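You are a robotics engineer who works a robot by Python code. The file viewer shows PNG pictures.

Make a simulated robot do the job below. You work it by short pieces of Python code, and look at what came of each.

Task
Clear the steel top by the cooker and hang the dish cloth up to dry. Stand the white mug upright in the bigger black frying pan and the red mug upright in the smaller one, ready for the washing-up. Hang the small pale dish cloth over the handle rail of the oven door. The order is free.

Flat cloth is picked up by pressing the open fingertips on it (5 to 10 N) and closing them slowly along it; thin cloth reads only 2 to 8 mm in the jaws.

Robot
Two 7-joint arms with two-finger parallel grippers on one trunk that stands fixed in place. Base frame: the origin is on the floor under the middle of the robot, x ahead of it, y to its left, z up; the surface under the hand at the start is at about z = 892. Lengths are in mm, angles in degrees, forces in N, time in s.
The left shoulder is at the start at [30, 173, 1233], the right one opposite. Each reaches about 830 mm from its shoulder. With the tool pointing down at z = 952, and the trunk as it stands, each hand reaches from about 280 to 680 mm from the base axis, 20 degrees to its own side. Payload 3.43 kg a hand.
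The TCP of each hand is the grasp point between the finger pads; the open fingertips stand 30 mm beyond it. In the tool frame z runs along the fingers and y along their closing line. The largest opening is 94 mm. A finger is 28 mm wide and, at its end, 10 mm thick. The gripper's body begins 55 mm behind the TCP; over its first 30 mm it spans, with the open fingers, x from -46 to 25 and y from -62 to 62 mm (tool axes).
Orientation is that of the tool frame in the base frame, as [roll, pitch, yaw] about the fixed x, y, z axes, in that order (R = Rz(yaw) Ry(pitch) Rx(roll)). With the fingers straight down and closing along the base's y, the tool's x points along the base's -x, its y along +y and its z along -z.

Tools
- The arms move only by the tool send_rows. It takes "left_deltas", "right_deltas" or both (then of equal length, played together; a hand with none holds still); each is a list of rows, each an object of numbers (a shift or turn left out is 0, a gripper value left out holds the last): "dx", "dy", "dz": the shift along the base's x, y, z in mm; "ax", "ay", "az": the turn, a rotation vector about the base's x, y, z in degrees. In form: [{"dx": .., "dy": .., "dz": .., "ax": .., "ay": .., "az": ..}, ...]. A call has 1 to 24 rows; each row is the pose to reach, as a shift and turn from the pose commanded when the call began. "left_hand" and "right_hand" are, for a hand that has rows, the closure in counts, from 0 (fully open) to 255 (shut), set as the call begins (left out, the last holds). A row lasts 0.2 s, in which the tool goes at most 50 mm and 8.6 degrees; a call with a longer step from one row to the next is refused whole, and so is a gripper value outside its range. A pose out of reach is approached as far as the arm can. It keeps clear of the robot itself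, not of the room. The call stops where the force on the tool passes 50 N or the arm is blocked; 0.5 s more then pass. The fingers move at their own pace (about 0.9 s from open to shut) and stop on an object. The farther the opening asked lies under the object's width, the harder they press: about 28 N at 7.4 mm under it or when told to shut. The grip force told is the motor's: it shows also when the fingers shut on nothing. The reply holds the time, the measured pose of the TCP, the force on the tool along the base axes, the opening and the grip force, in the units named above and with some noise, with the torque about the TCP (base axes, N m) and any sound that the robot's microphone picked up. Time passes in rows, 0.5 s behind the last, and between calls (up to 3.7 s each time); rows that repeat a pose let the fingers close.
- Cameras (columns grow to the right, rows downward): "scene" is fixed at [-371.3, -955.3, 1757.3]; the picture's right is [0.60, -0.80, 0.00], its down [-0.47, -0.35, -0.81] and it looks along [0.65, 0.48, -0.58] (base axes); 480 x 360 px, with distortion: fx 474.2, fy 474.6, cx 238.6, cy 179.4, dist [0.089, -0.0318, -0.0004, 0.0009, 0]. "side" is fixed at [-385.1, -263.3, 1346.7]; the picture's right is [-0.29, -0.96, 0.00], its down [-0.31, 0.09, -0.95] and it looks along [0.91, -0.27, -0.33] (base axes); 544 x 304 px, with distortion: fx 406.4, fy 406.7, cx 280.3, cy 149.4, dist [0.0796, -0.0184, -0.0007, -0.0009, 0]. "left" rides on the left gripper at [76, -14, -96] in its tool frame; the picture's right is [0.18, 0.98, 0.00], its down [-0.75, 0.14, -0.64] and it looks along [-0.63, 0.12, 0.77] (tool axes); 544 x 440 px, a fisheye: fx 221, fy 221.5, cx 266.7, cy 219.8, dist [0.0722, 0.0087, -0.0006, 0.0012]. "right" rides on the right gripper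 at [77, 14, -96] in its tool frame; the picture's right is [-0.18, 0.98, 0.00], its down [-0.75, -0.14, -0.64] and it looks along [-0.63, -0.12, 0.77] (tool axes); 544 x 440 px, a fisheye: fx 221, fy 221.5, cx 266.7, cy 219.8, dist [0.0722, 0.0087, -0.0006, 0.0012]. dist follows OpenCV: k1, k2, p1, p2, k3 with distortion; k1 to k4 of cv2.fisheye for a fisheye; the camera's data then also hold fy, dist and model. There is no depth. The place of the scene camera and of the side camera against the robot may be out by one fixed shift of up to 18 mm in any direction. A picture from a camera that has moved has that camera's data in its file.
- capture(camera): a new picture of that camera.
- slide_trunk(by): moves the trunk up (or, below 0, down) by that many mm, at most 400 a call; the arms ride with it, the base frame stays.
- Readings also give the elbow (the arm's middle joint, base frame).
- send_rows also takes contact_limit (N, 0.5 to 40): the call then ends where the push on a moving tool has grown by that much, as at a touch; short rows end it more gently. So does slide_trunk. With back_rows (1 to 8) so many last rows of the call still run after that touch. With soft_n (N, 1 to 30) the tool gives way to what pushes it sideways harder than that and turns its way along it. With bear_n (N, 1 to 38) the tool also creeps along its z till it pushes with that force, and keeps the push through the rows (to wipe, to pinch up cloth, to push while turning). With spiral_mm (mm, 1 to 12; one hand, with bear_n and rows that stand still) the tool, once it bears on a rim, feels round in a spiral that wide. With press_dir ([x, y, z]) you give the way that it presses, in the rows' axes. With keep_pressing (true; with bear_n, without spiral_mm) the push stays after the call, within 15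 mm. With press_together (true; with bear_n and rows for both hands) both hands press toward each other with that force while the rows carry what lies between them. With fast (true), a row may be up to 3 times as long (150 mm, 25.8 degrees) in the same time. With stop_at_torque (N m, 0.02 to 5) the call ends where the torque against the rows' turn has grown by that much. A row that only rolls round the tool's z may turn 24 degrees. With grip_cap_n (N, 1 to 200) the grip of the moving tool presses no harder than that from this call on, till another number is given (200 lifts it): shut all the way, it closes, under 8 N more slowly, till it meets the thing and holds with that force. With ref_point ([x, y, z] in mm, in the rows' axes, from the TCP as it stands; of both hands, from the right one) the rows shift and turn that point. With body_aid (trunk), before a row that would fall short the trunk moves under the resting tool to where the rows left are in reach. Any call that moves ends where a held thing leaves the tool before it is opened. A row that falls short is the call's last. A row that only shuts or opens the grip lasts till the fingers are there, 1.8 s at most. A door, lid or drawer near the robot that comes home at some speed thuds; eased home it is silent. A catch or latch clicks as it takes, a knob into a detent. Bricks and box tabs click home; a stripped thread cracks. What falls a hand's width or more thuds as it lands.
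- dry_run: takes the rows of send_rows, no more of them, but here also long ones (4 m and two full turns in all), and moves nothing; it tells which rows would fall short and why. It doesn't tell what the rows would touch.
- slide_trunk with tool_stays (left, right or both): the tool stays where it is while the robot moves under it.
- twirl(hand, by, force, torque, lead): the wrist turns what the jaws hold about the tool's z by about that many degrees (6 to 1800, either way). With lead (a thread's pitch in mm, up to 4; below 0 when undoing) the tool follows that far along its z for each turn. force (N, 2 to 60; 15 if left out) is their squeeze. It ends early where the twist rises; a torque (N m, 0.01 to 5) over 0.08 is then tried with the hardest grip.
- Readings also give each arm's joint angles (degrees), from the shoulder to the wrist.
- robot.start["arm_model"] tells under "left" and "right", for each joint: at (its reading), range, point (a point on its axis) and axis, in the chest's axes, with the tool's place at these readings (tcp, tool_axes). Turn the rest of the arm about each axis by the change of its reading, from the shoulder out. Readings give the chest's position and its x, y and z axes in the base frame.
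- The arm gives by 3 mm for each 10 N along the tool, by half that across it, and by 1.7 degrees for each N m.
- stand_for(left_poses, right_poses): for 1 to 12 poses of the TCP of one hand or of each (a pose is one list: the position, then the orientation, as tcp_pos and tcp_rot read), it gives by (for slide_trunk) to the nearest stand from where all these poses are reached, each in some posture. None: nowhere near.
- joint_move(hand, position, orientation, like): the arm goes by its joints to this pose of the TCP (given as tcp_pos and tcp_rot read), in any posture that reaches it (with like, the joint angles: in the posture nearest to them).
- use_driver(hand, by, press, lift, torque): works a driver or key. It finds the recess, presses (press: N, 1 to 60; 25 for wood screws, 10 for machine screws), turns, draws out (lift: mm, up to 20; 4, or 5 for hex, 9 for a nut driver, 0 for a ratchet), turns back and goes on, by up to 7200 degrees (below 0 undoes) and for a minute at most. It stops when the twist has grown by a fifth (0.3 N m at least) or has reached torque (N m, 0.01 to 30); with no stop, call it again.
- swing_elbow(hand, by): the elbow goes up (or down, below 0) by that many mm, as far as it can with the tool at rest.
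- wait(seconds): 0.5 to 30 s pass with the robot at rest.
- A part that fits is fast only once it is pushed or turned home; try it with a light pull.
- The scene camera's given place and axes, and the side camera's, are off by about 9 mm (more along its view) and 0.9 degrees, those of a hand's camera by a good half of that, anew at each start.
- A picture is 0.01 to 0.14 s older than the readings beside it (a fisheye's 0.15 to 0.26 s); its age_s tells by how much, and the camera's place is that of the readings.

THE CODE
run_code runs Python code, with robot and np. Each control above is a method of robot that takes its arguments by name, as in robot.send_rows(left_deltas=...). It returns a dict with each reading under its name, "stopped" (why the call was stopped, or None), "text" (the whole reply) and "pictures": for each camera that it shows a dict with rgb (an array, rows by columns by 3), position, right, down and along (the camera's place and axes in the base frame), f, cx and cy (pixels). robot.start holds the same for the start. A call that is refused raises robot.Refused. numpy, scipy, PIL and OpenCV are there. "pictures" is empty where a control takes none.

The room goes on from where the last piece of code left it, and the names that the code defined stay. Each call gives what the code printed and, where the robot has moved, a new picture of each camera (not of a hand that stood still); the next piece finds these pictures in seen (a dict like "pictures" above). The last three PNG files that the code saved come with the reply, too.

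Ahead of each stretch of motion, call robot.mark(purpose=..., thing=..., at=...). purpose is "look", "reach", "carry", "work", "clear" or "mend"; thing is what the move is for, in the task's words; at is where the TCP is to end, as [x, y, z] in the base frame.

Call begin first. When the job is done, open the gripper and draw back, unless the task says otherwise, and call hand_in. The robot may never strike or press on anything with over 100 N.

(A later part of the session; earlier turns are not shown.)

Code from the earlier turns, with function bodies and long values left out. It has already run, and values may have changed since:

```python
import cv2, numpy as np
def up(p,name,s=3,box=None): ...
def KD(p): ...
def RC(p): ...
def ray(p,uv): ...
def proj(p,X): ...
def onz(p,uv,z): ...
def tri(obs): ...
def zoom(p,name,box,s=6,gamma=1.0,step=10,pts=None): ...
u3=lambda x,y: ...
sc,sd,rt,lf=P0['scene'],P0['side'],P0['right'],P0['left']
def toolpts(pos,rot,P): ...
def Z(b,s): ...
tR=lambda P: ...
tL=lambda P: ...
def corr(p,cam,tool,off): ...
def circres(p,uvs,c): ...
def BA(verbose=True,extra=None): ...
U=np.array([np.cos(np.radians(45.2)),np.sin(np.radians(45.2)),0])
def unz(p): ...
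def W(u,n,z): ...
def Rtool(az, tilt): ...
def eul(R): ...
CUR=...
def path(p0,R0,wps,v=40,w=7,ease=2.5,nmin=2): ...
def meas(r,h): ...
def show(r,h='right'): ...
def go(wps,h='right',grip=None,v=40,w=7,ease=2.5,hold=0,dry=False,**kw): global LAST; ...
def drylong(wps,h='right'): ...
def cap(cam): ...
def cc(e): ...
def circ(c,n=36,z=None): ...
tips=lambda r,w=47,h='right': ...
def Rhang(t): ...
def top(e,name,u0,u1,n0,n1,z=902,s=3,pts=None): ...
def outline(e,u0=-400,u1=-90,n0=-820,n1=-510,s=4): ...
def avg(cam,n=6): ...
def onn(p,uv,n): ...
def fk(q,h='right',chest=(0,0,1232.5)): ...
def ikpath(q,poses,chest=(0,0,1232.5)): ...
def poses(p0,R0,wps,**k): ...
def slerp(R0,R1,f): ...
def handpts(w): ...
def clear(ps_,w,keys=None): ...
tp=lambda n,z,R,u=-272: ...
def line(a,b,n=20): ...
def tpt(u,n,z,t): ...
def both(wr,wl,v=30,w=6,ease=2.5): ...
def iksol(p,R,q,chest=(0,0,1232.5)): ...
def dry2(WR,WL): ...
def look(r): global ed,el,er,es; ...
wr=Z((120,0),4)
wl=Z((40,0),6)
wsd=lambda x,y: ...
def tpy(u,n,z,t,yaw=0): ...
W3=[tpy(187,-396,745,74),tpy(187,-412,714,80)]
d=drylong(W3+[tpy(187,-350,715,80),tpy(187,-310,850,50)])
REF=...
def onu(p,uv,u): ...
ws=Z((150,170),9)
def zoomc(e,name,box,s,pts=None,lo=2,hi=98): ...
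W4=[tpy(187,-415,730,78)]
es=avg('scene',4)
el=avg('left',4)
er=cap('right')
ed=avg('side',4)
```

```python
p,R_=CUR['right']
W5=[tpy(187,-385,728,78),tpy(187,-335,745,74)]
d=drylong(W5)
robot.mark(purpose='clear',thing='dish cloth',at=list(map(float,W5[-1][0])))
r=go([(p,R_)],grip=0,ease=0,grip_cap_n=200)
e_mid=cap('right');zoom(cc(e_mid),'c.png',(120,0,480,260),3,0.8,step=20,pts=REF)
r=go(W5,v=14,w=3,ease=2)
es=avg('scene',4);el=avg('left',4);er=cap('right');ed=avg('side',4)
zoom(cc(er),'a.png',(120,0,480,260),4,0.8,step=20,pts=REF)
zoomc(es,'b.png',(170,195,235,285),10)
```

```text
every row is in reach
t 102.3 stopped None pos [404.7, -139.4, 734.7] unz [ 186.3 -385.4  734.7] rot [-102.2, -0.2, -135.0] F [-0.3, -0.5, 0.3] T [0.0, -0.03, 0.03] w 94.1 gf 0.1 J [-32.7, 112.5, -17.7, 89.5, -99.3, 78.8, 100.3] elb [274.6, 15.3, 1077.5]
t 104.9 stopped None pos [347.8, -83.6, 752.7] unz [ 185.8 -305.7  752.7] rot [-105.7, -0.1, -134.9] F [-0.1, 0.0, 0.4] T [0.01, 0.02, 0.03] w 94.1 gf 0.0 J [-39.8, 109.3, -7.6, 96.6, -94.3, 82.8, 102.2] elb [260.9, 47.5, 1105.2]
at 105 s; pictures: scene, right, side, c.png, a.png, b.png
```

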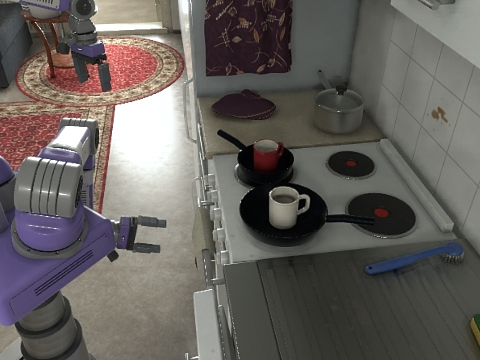

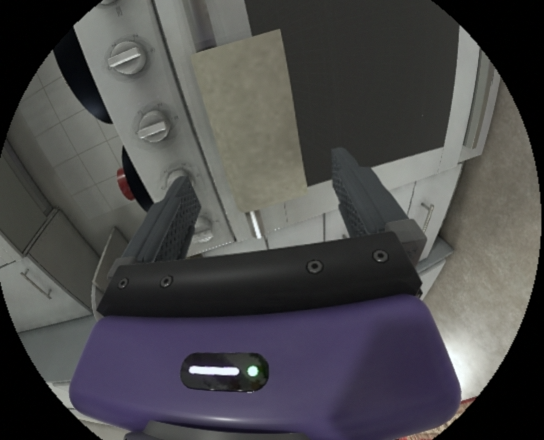

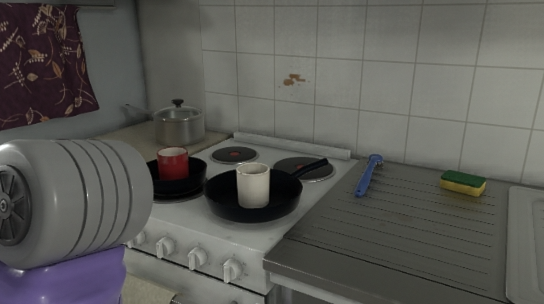

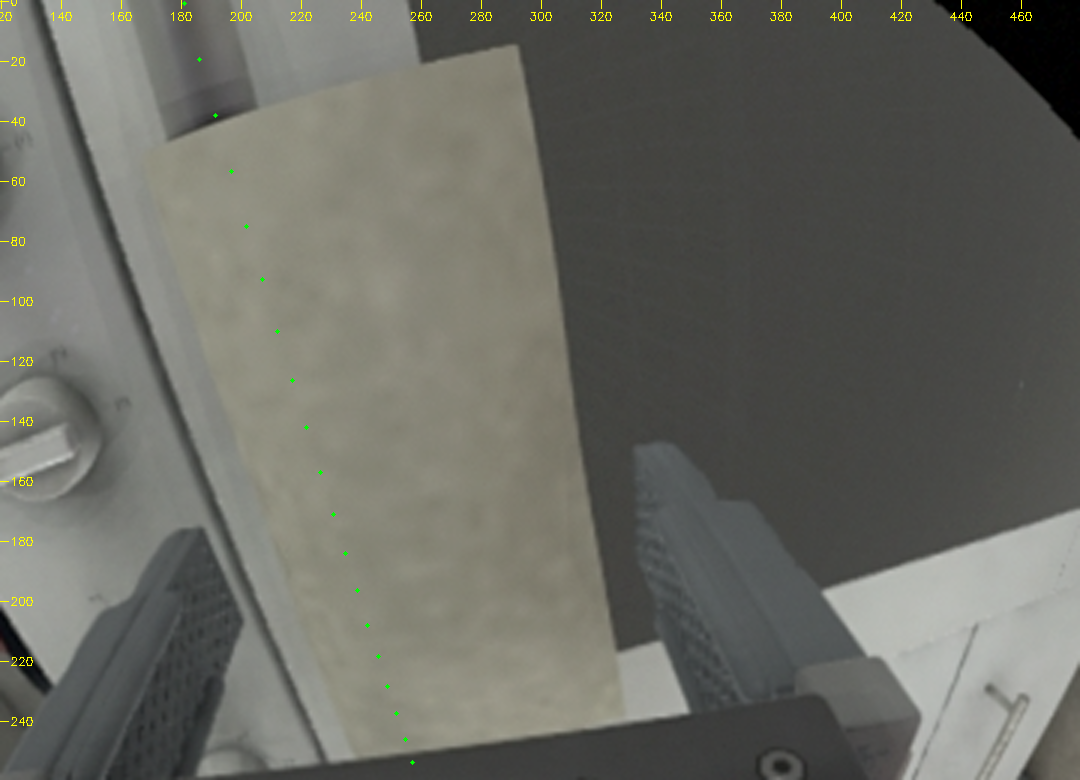

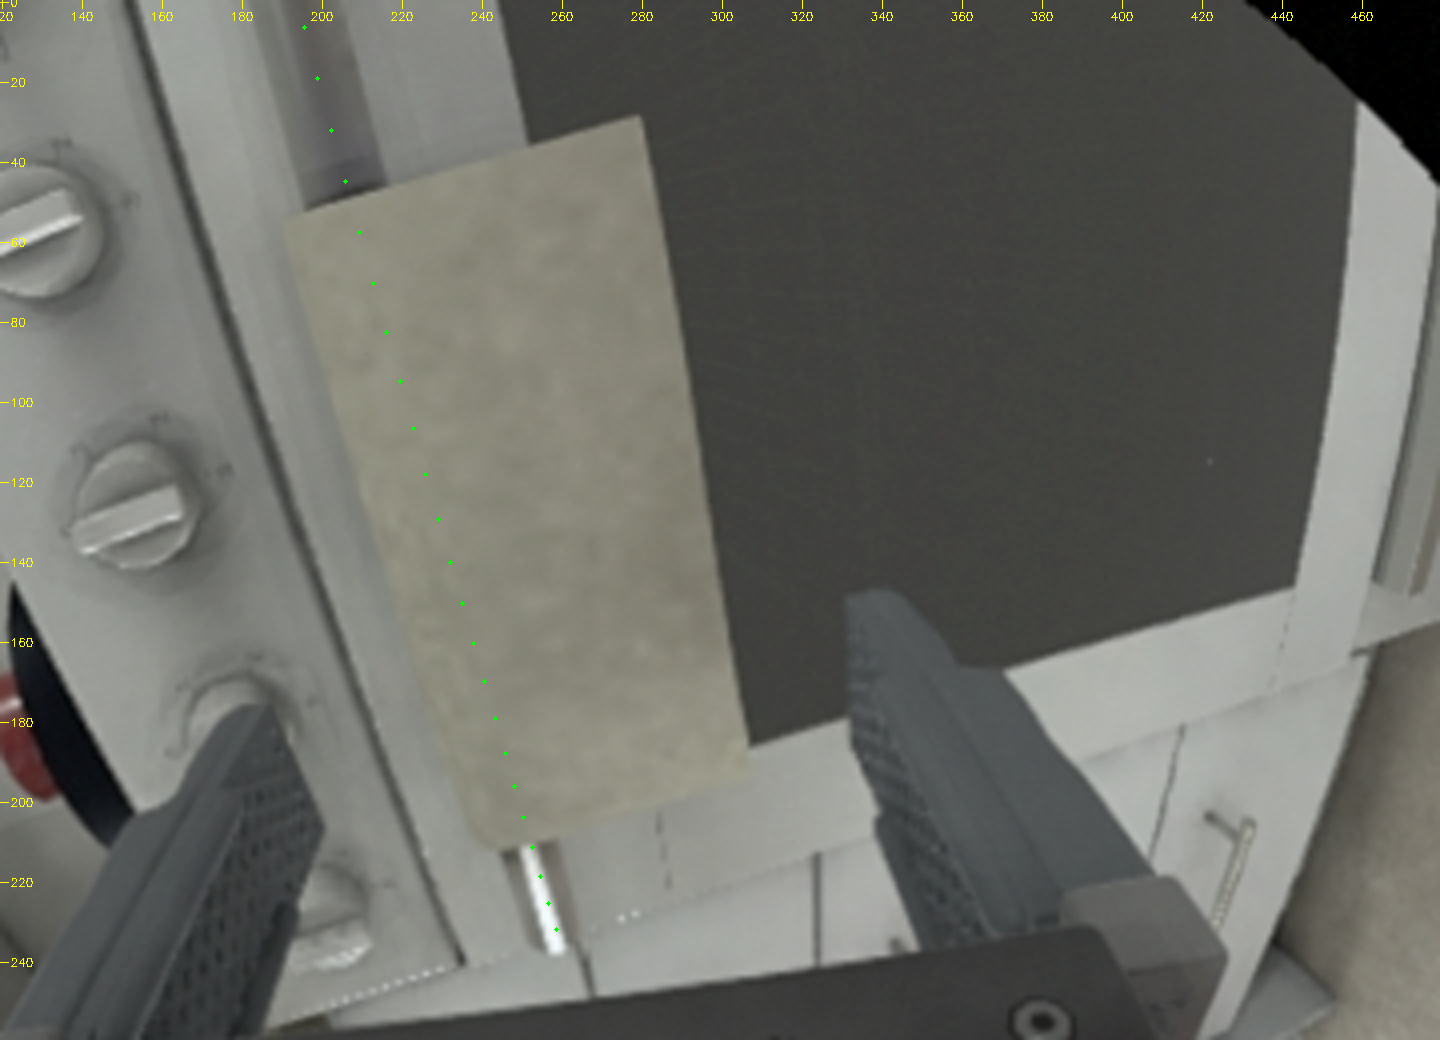

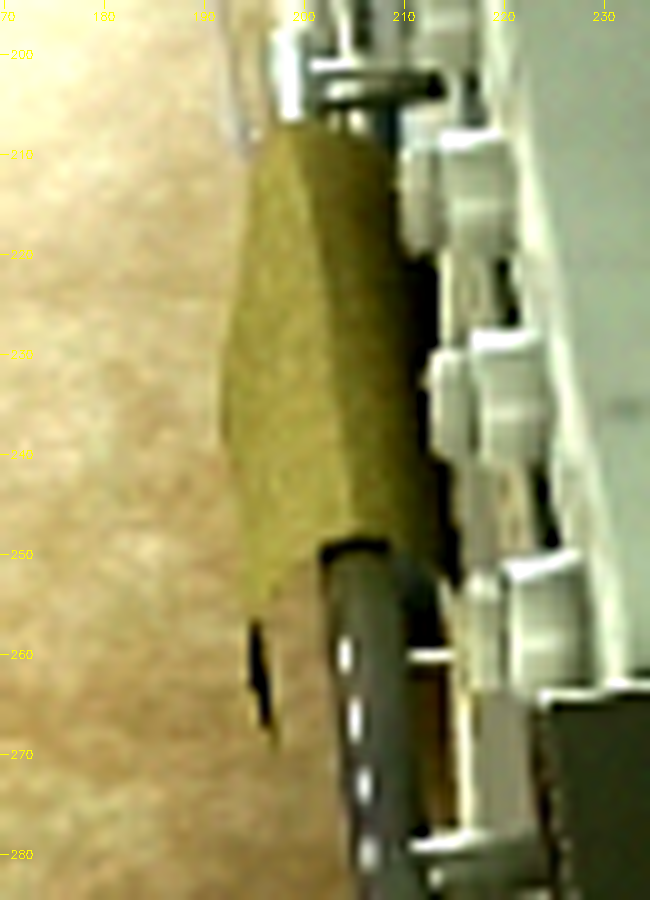

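```python
r=robot.wait(seconds=6);LAST=r;print(r['text'][-200:])
er2=cap('right');es2=avg('scene',3);ed2=avg('side',3)
up(np.hstack([er[1]['rgb'][0:240,150:330],er2[1]['rgb'][0:240,150:330]]),'a.png',4)
up(np.hstack([sc['rgb'][60:360,170:480],es2[1]['rgb'][60:360,170:480]]),'b.png',3)
up(np.vstack([sd['rgb'][90:304,110:544],ed2[1]['rgb'][90:304,110:544]]),'c.png',3)
```

```text
-94.5, 82.4, 102.3]
right_elbow: [260.9, 47.0, 1106.2]
trunk travel left (down, up): [-290.0, 120.0]
chest position: [0.5, -0.4, 1171.1]
chest axes: [[1.0, 0.0, 0.0], [0.0, 1.0, 0.0], [0.0, 0.0, 1.0]]
at 111 s; pictures: scene, side, a.png, b.png, c.png
```

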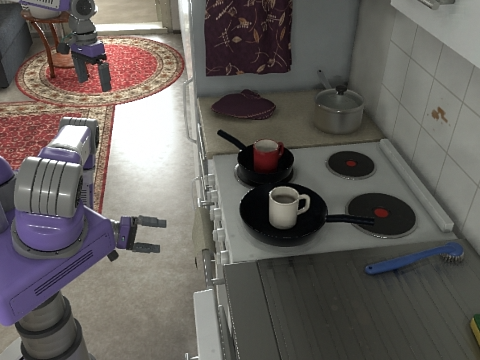

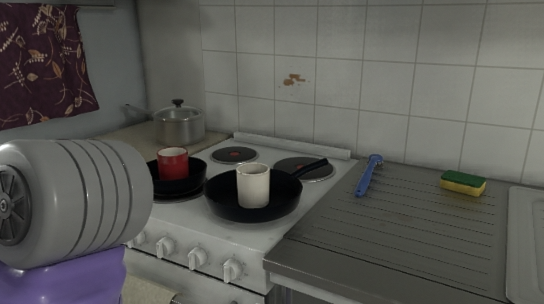

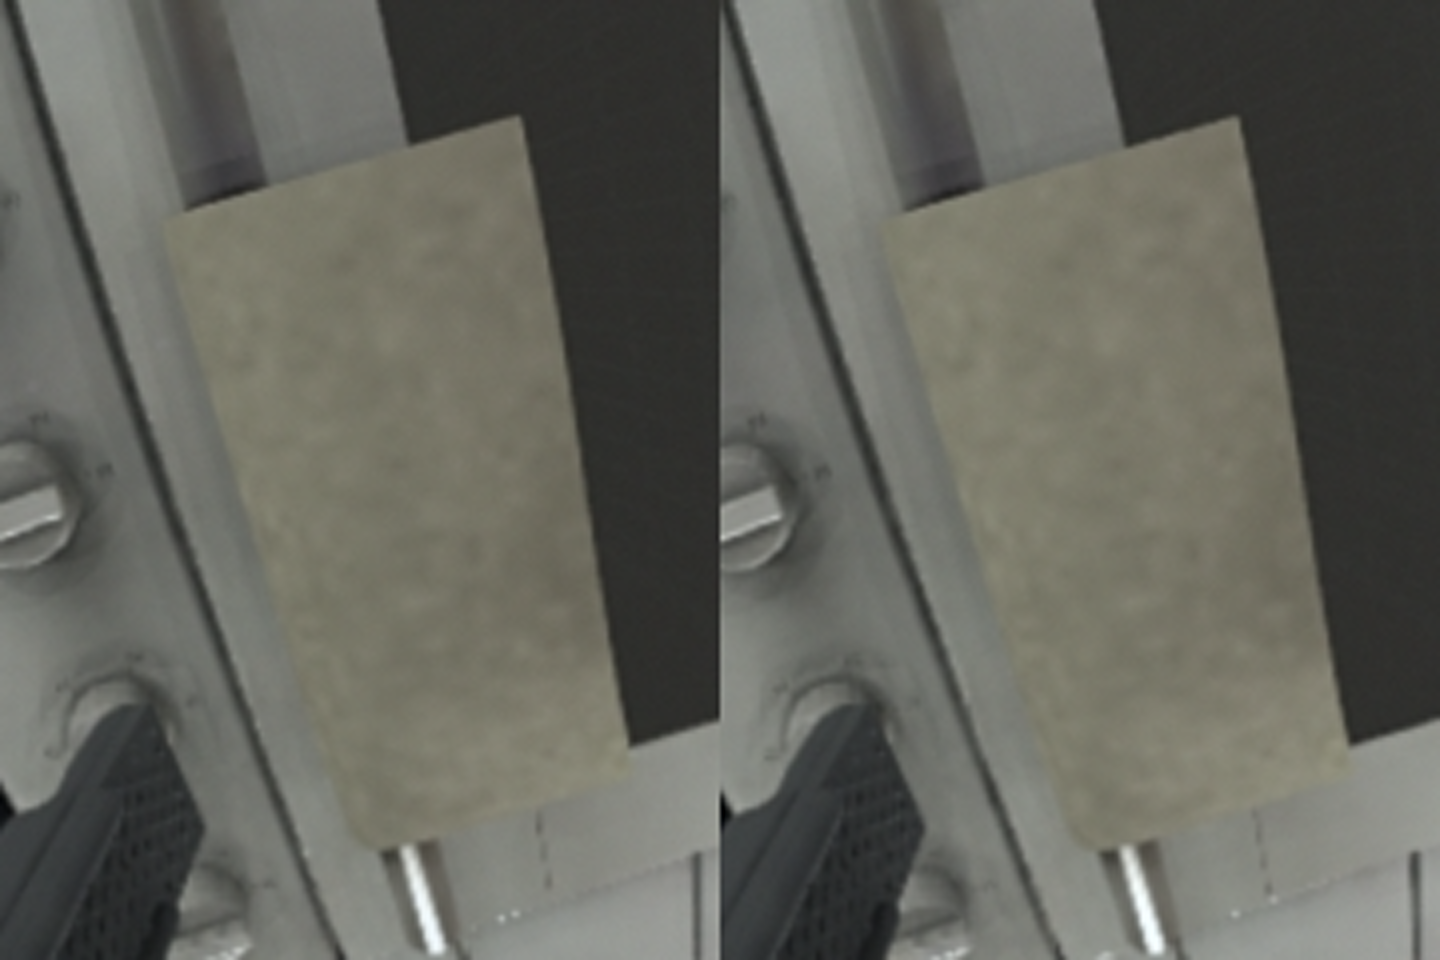

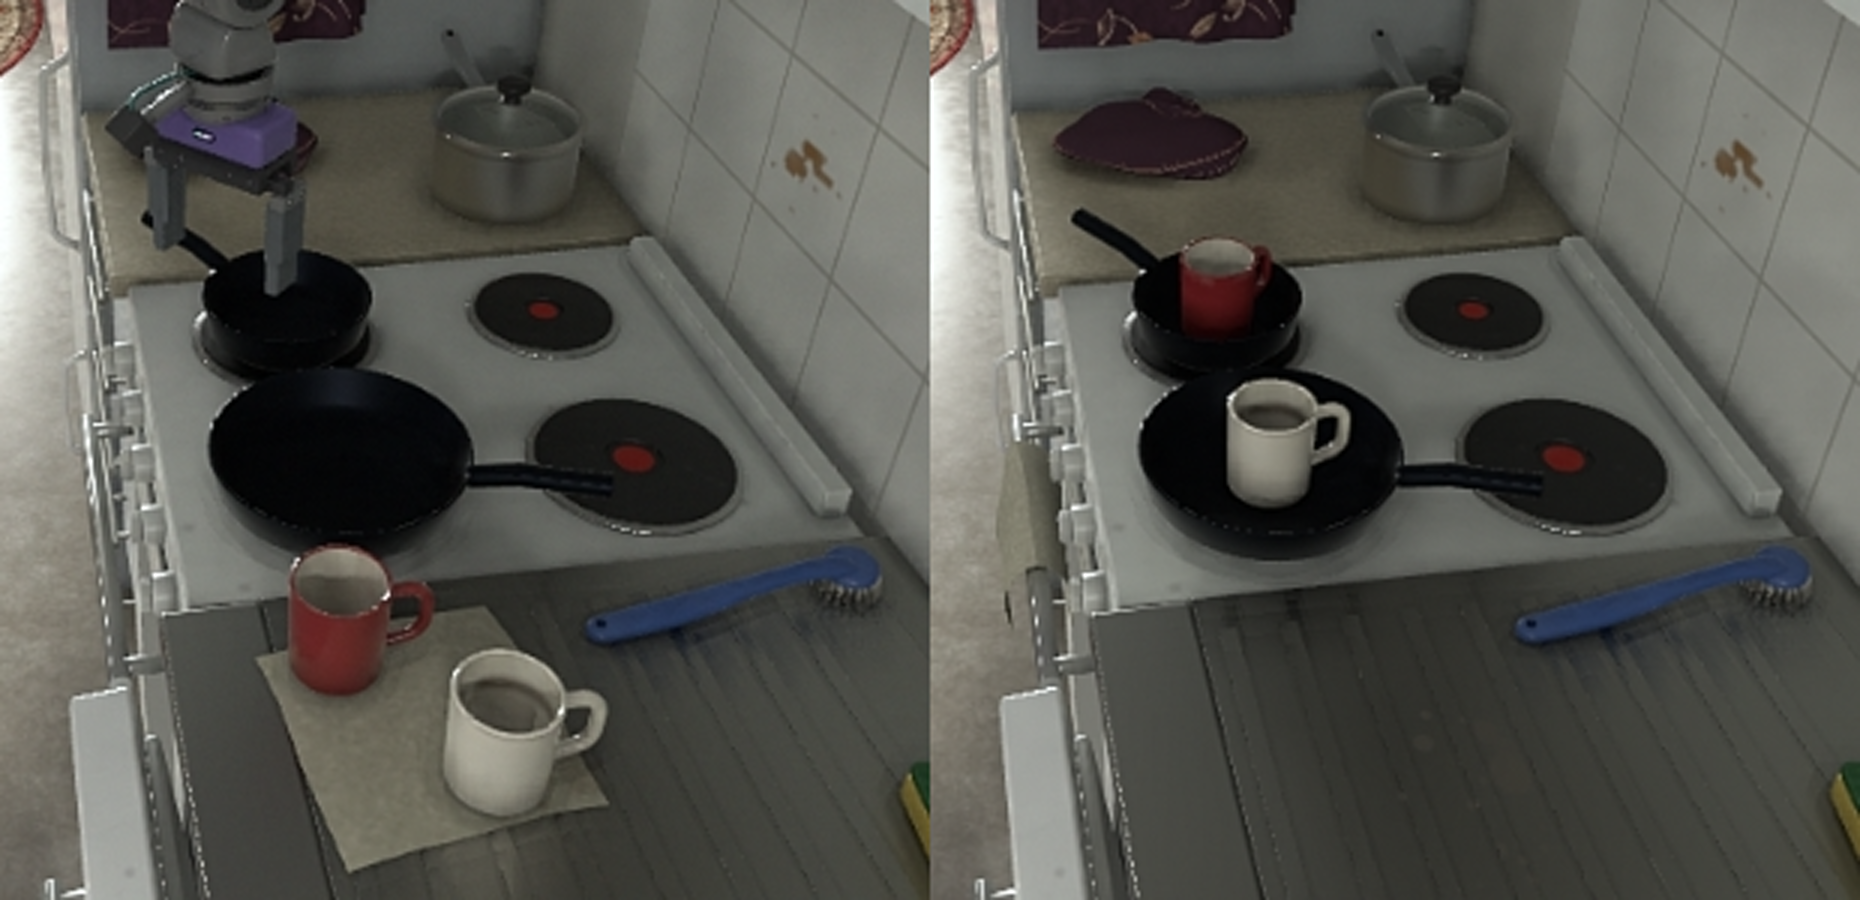

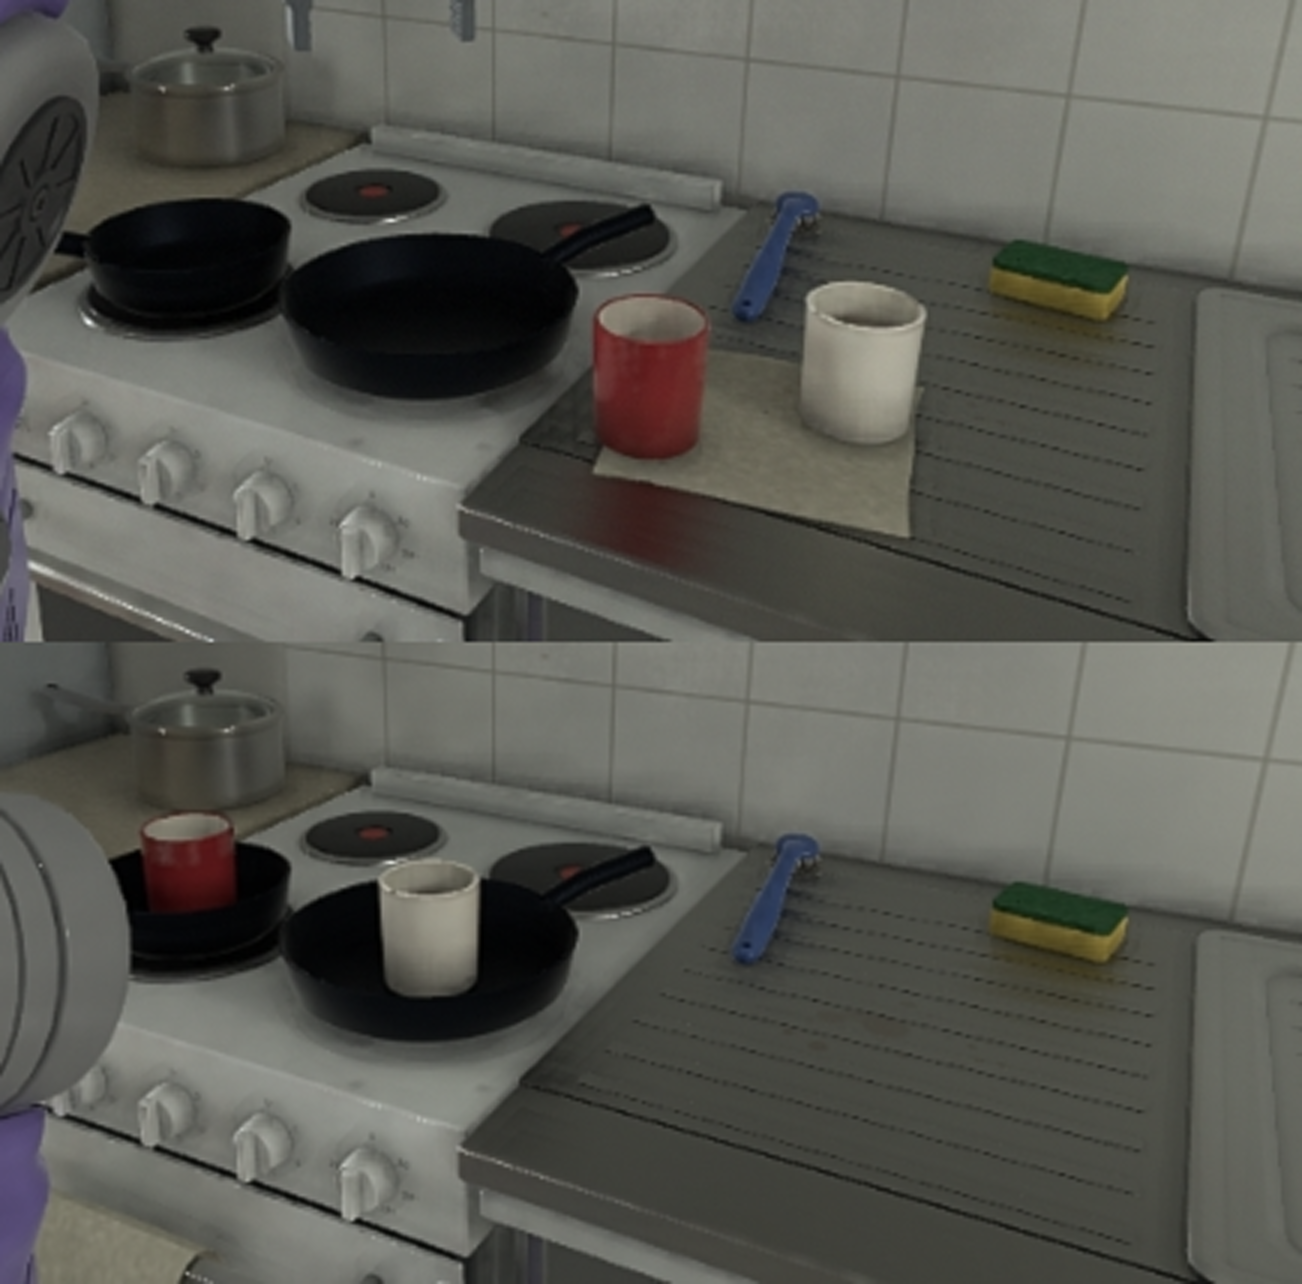

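Request:
hand_in()

```text
Handed in.
```

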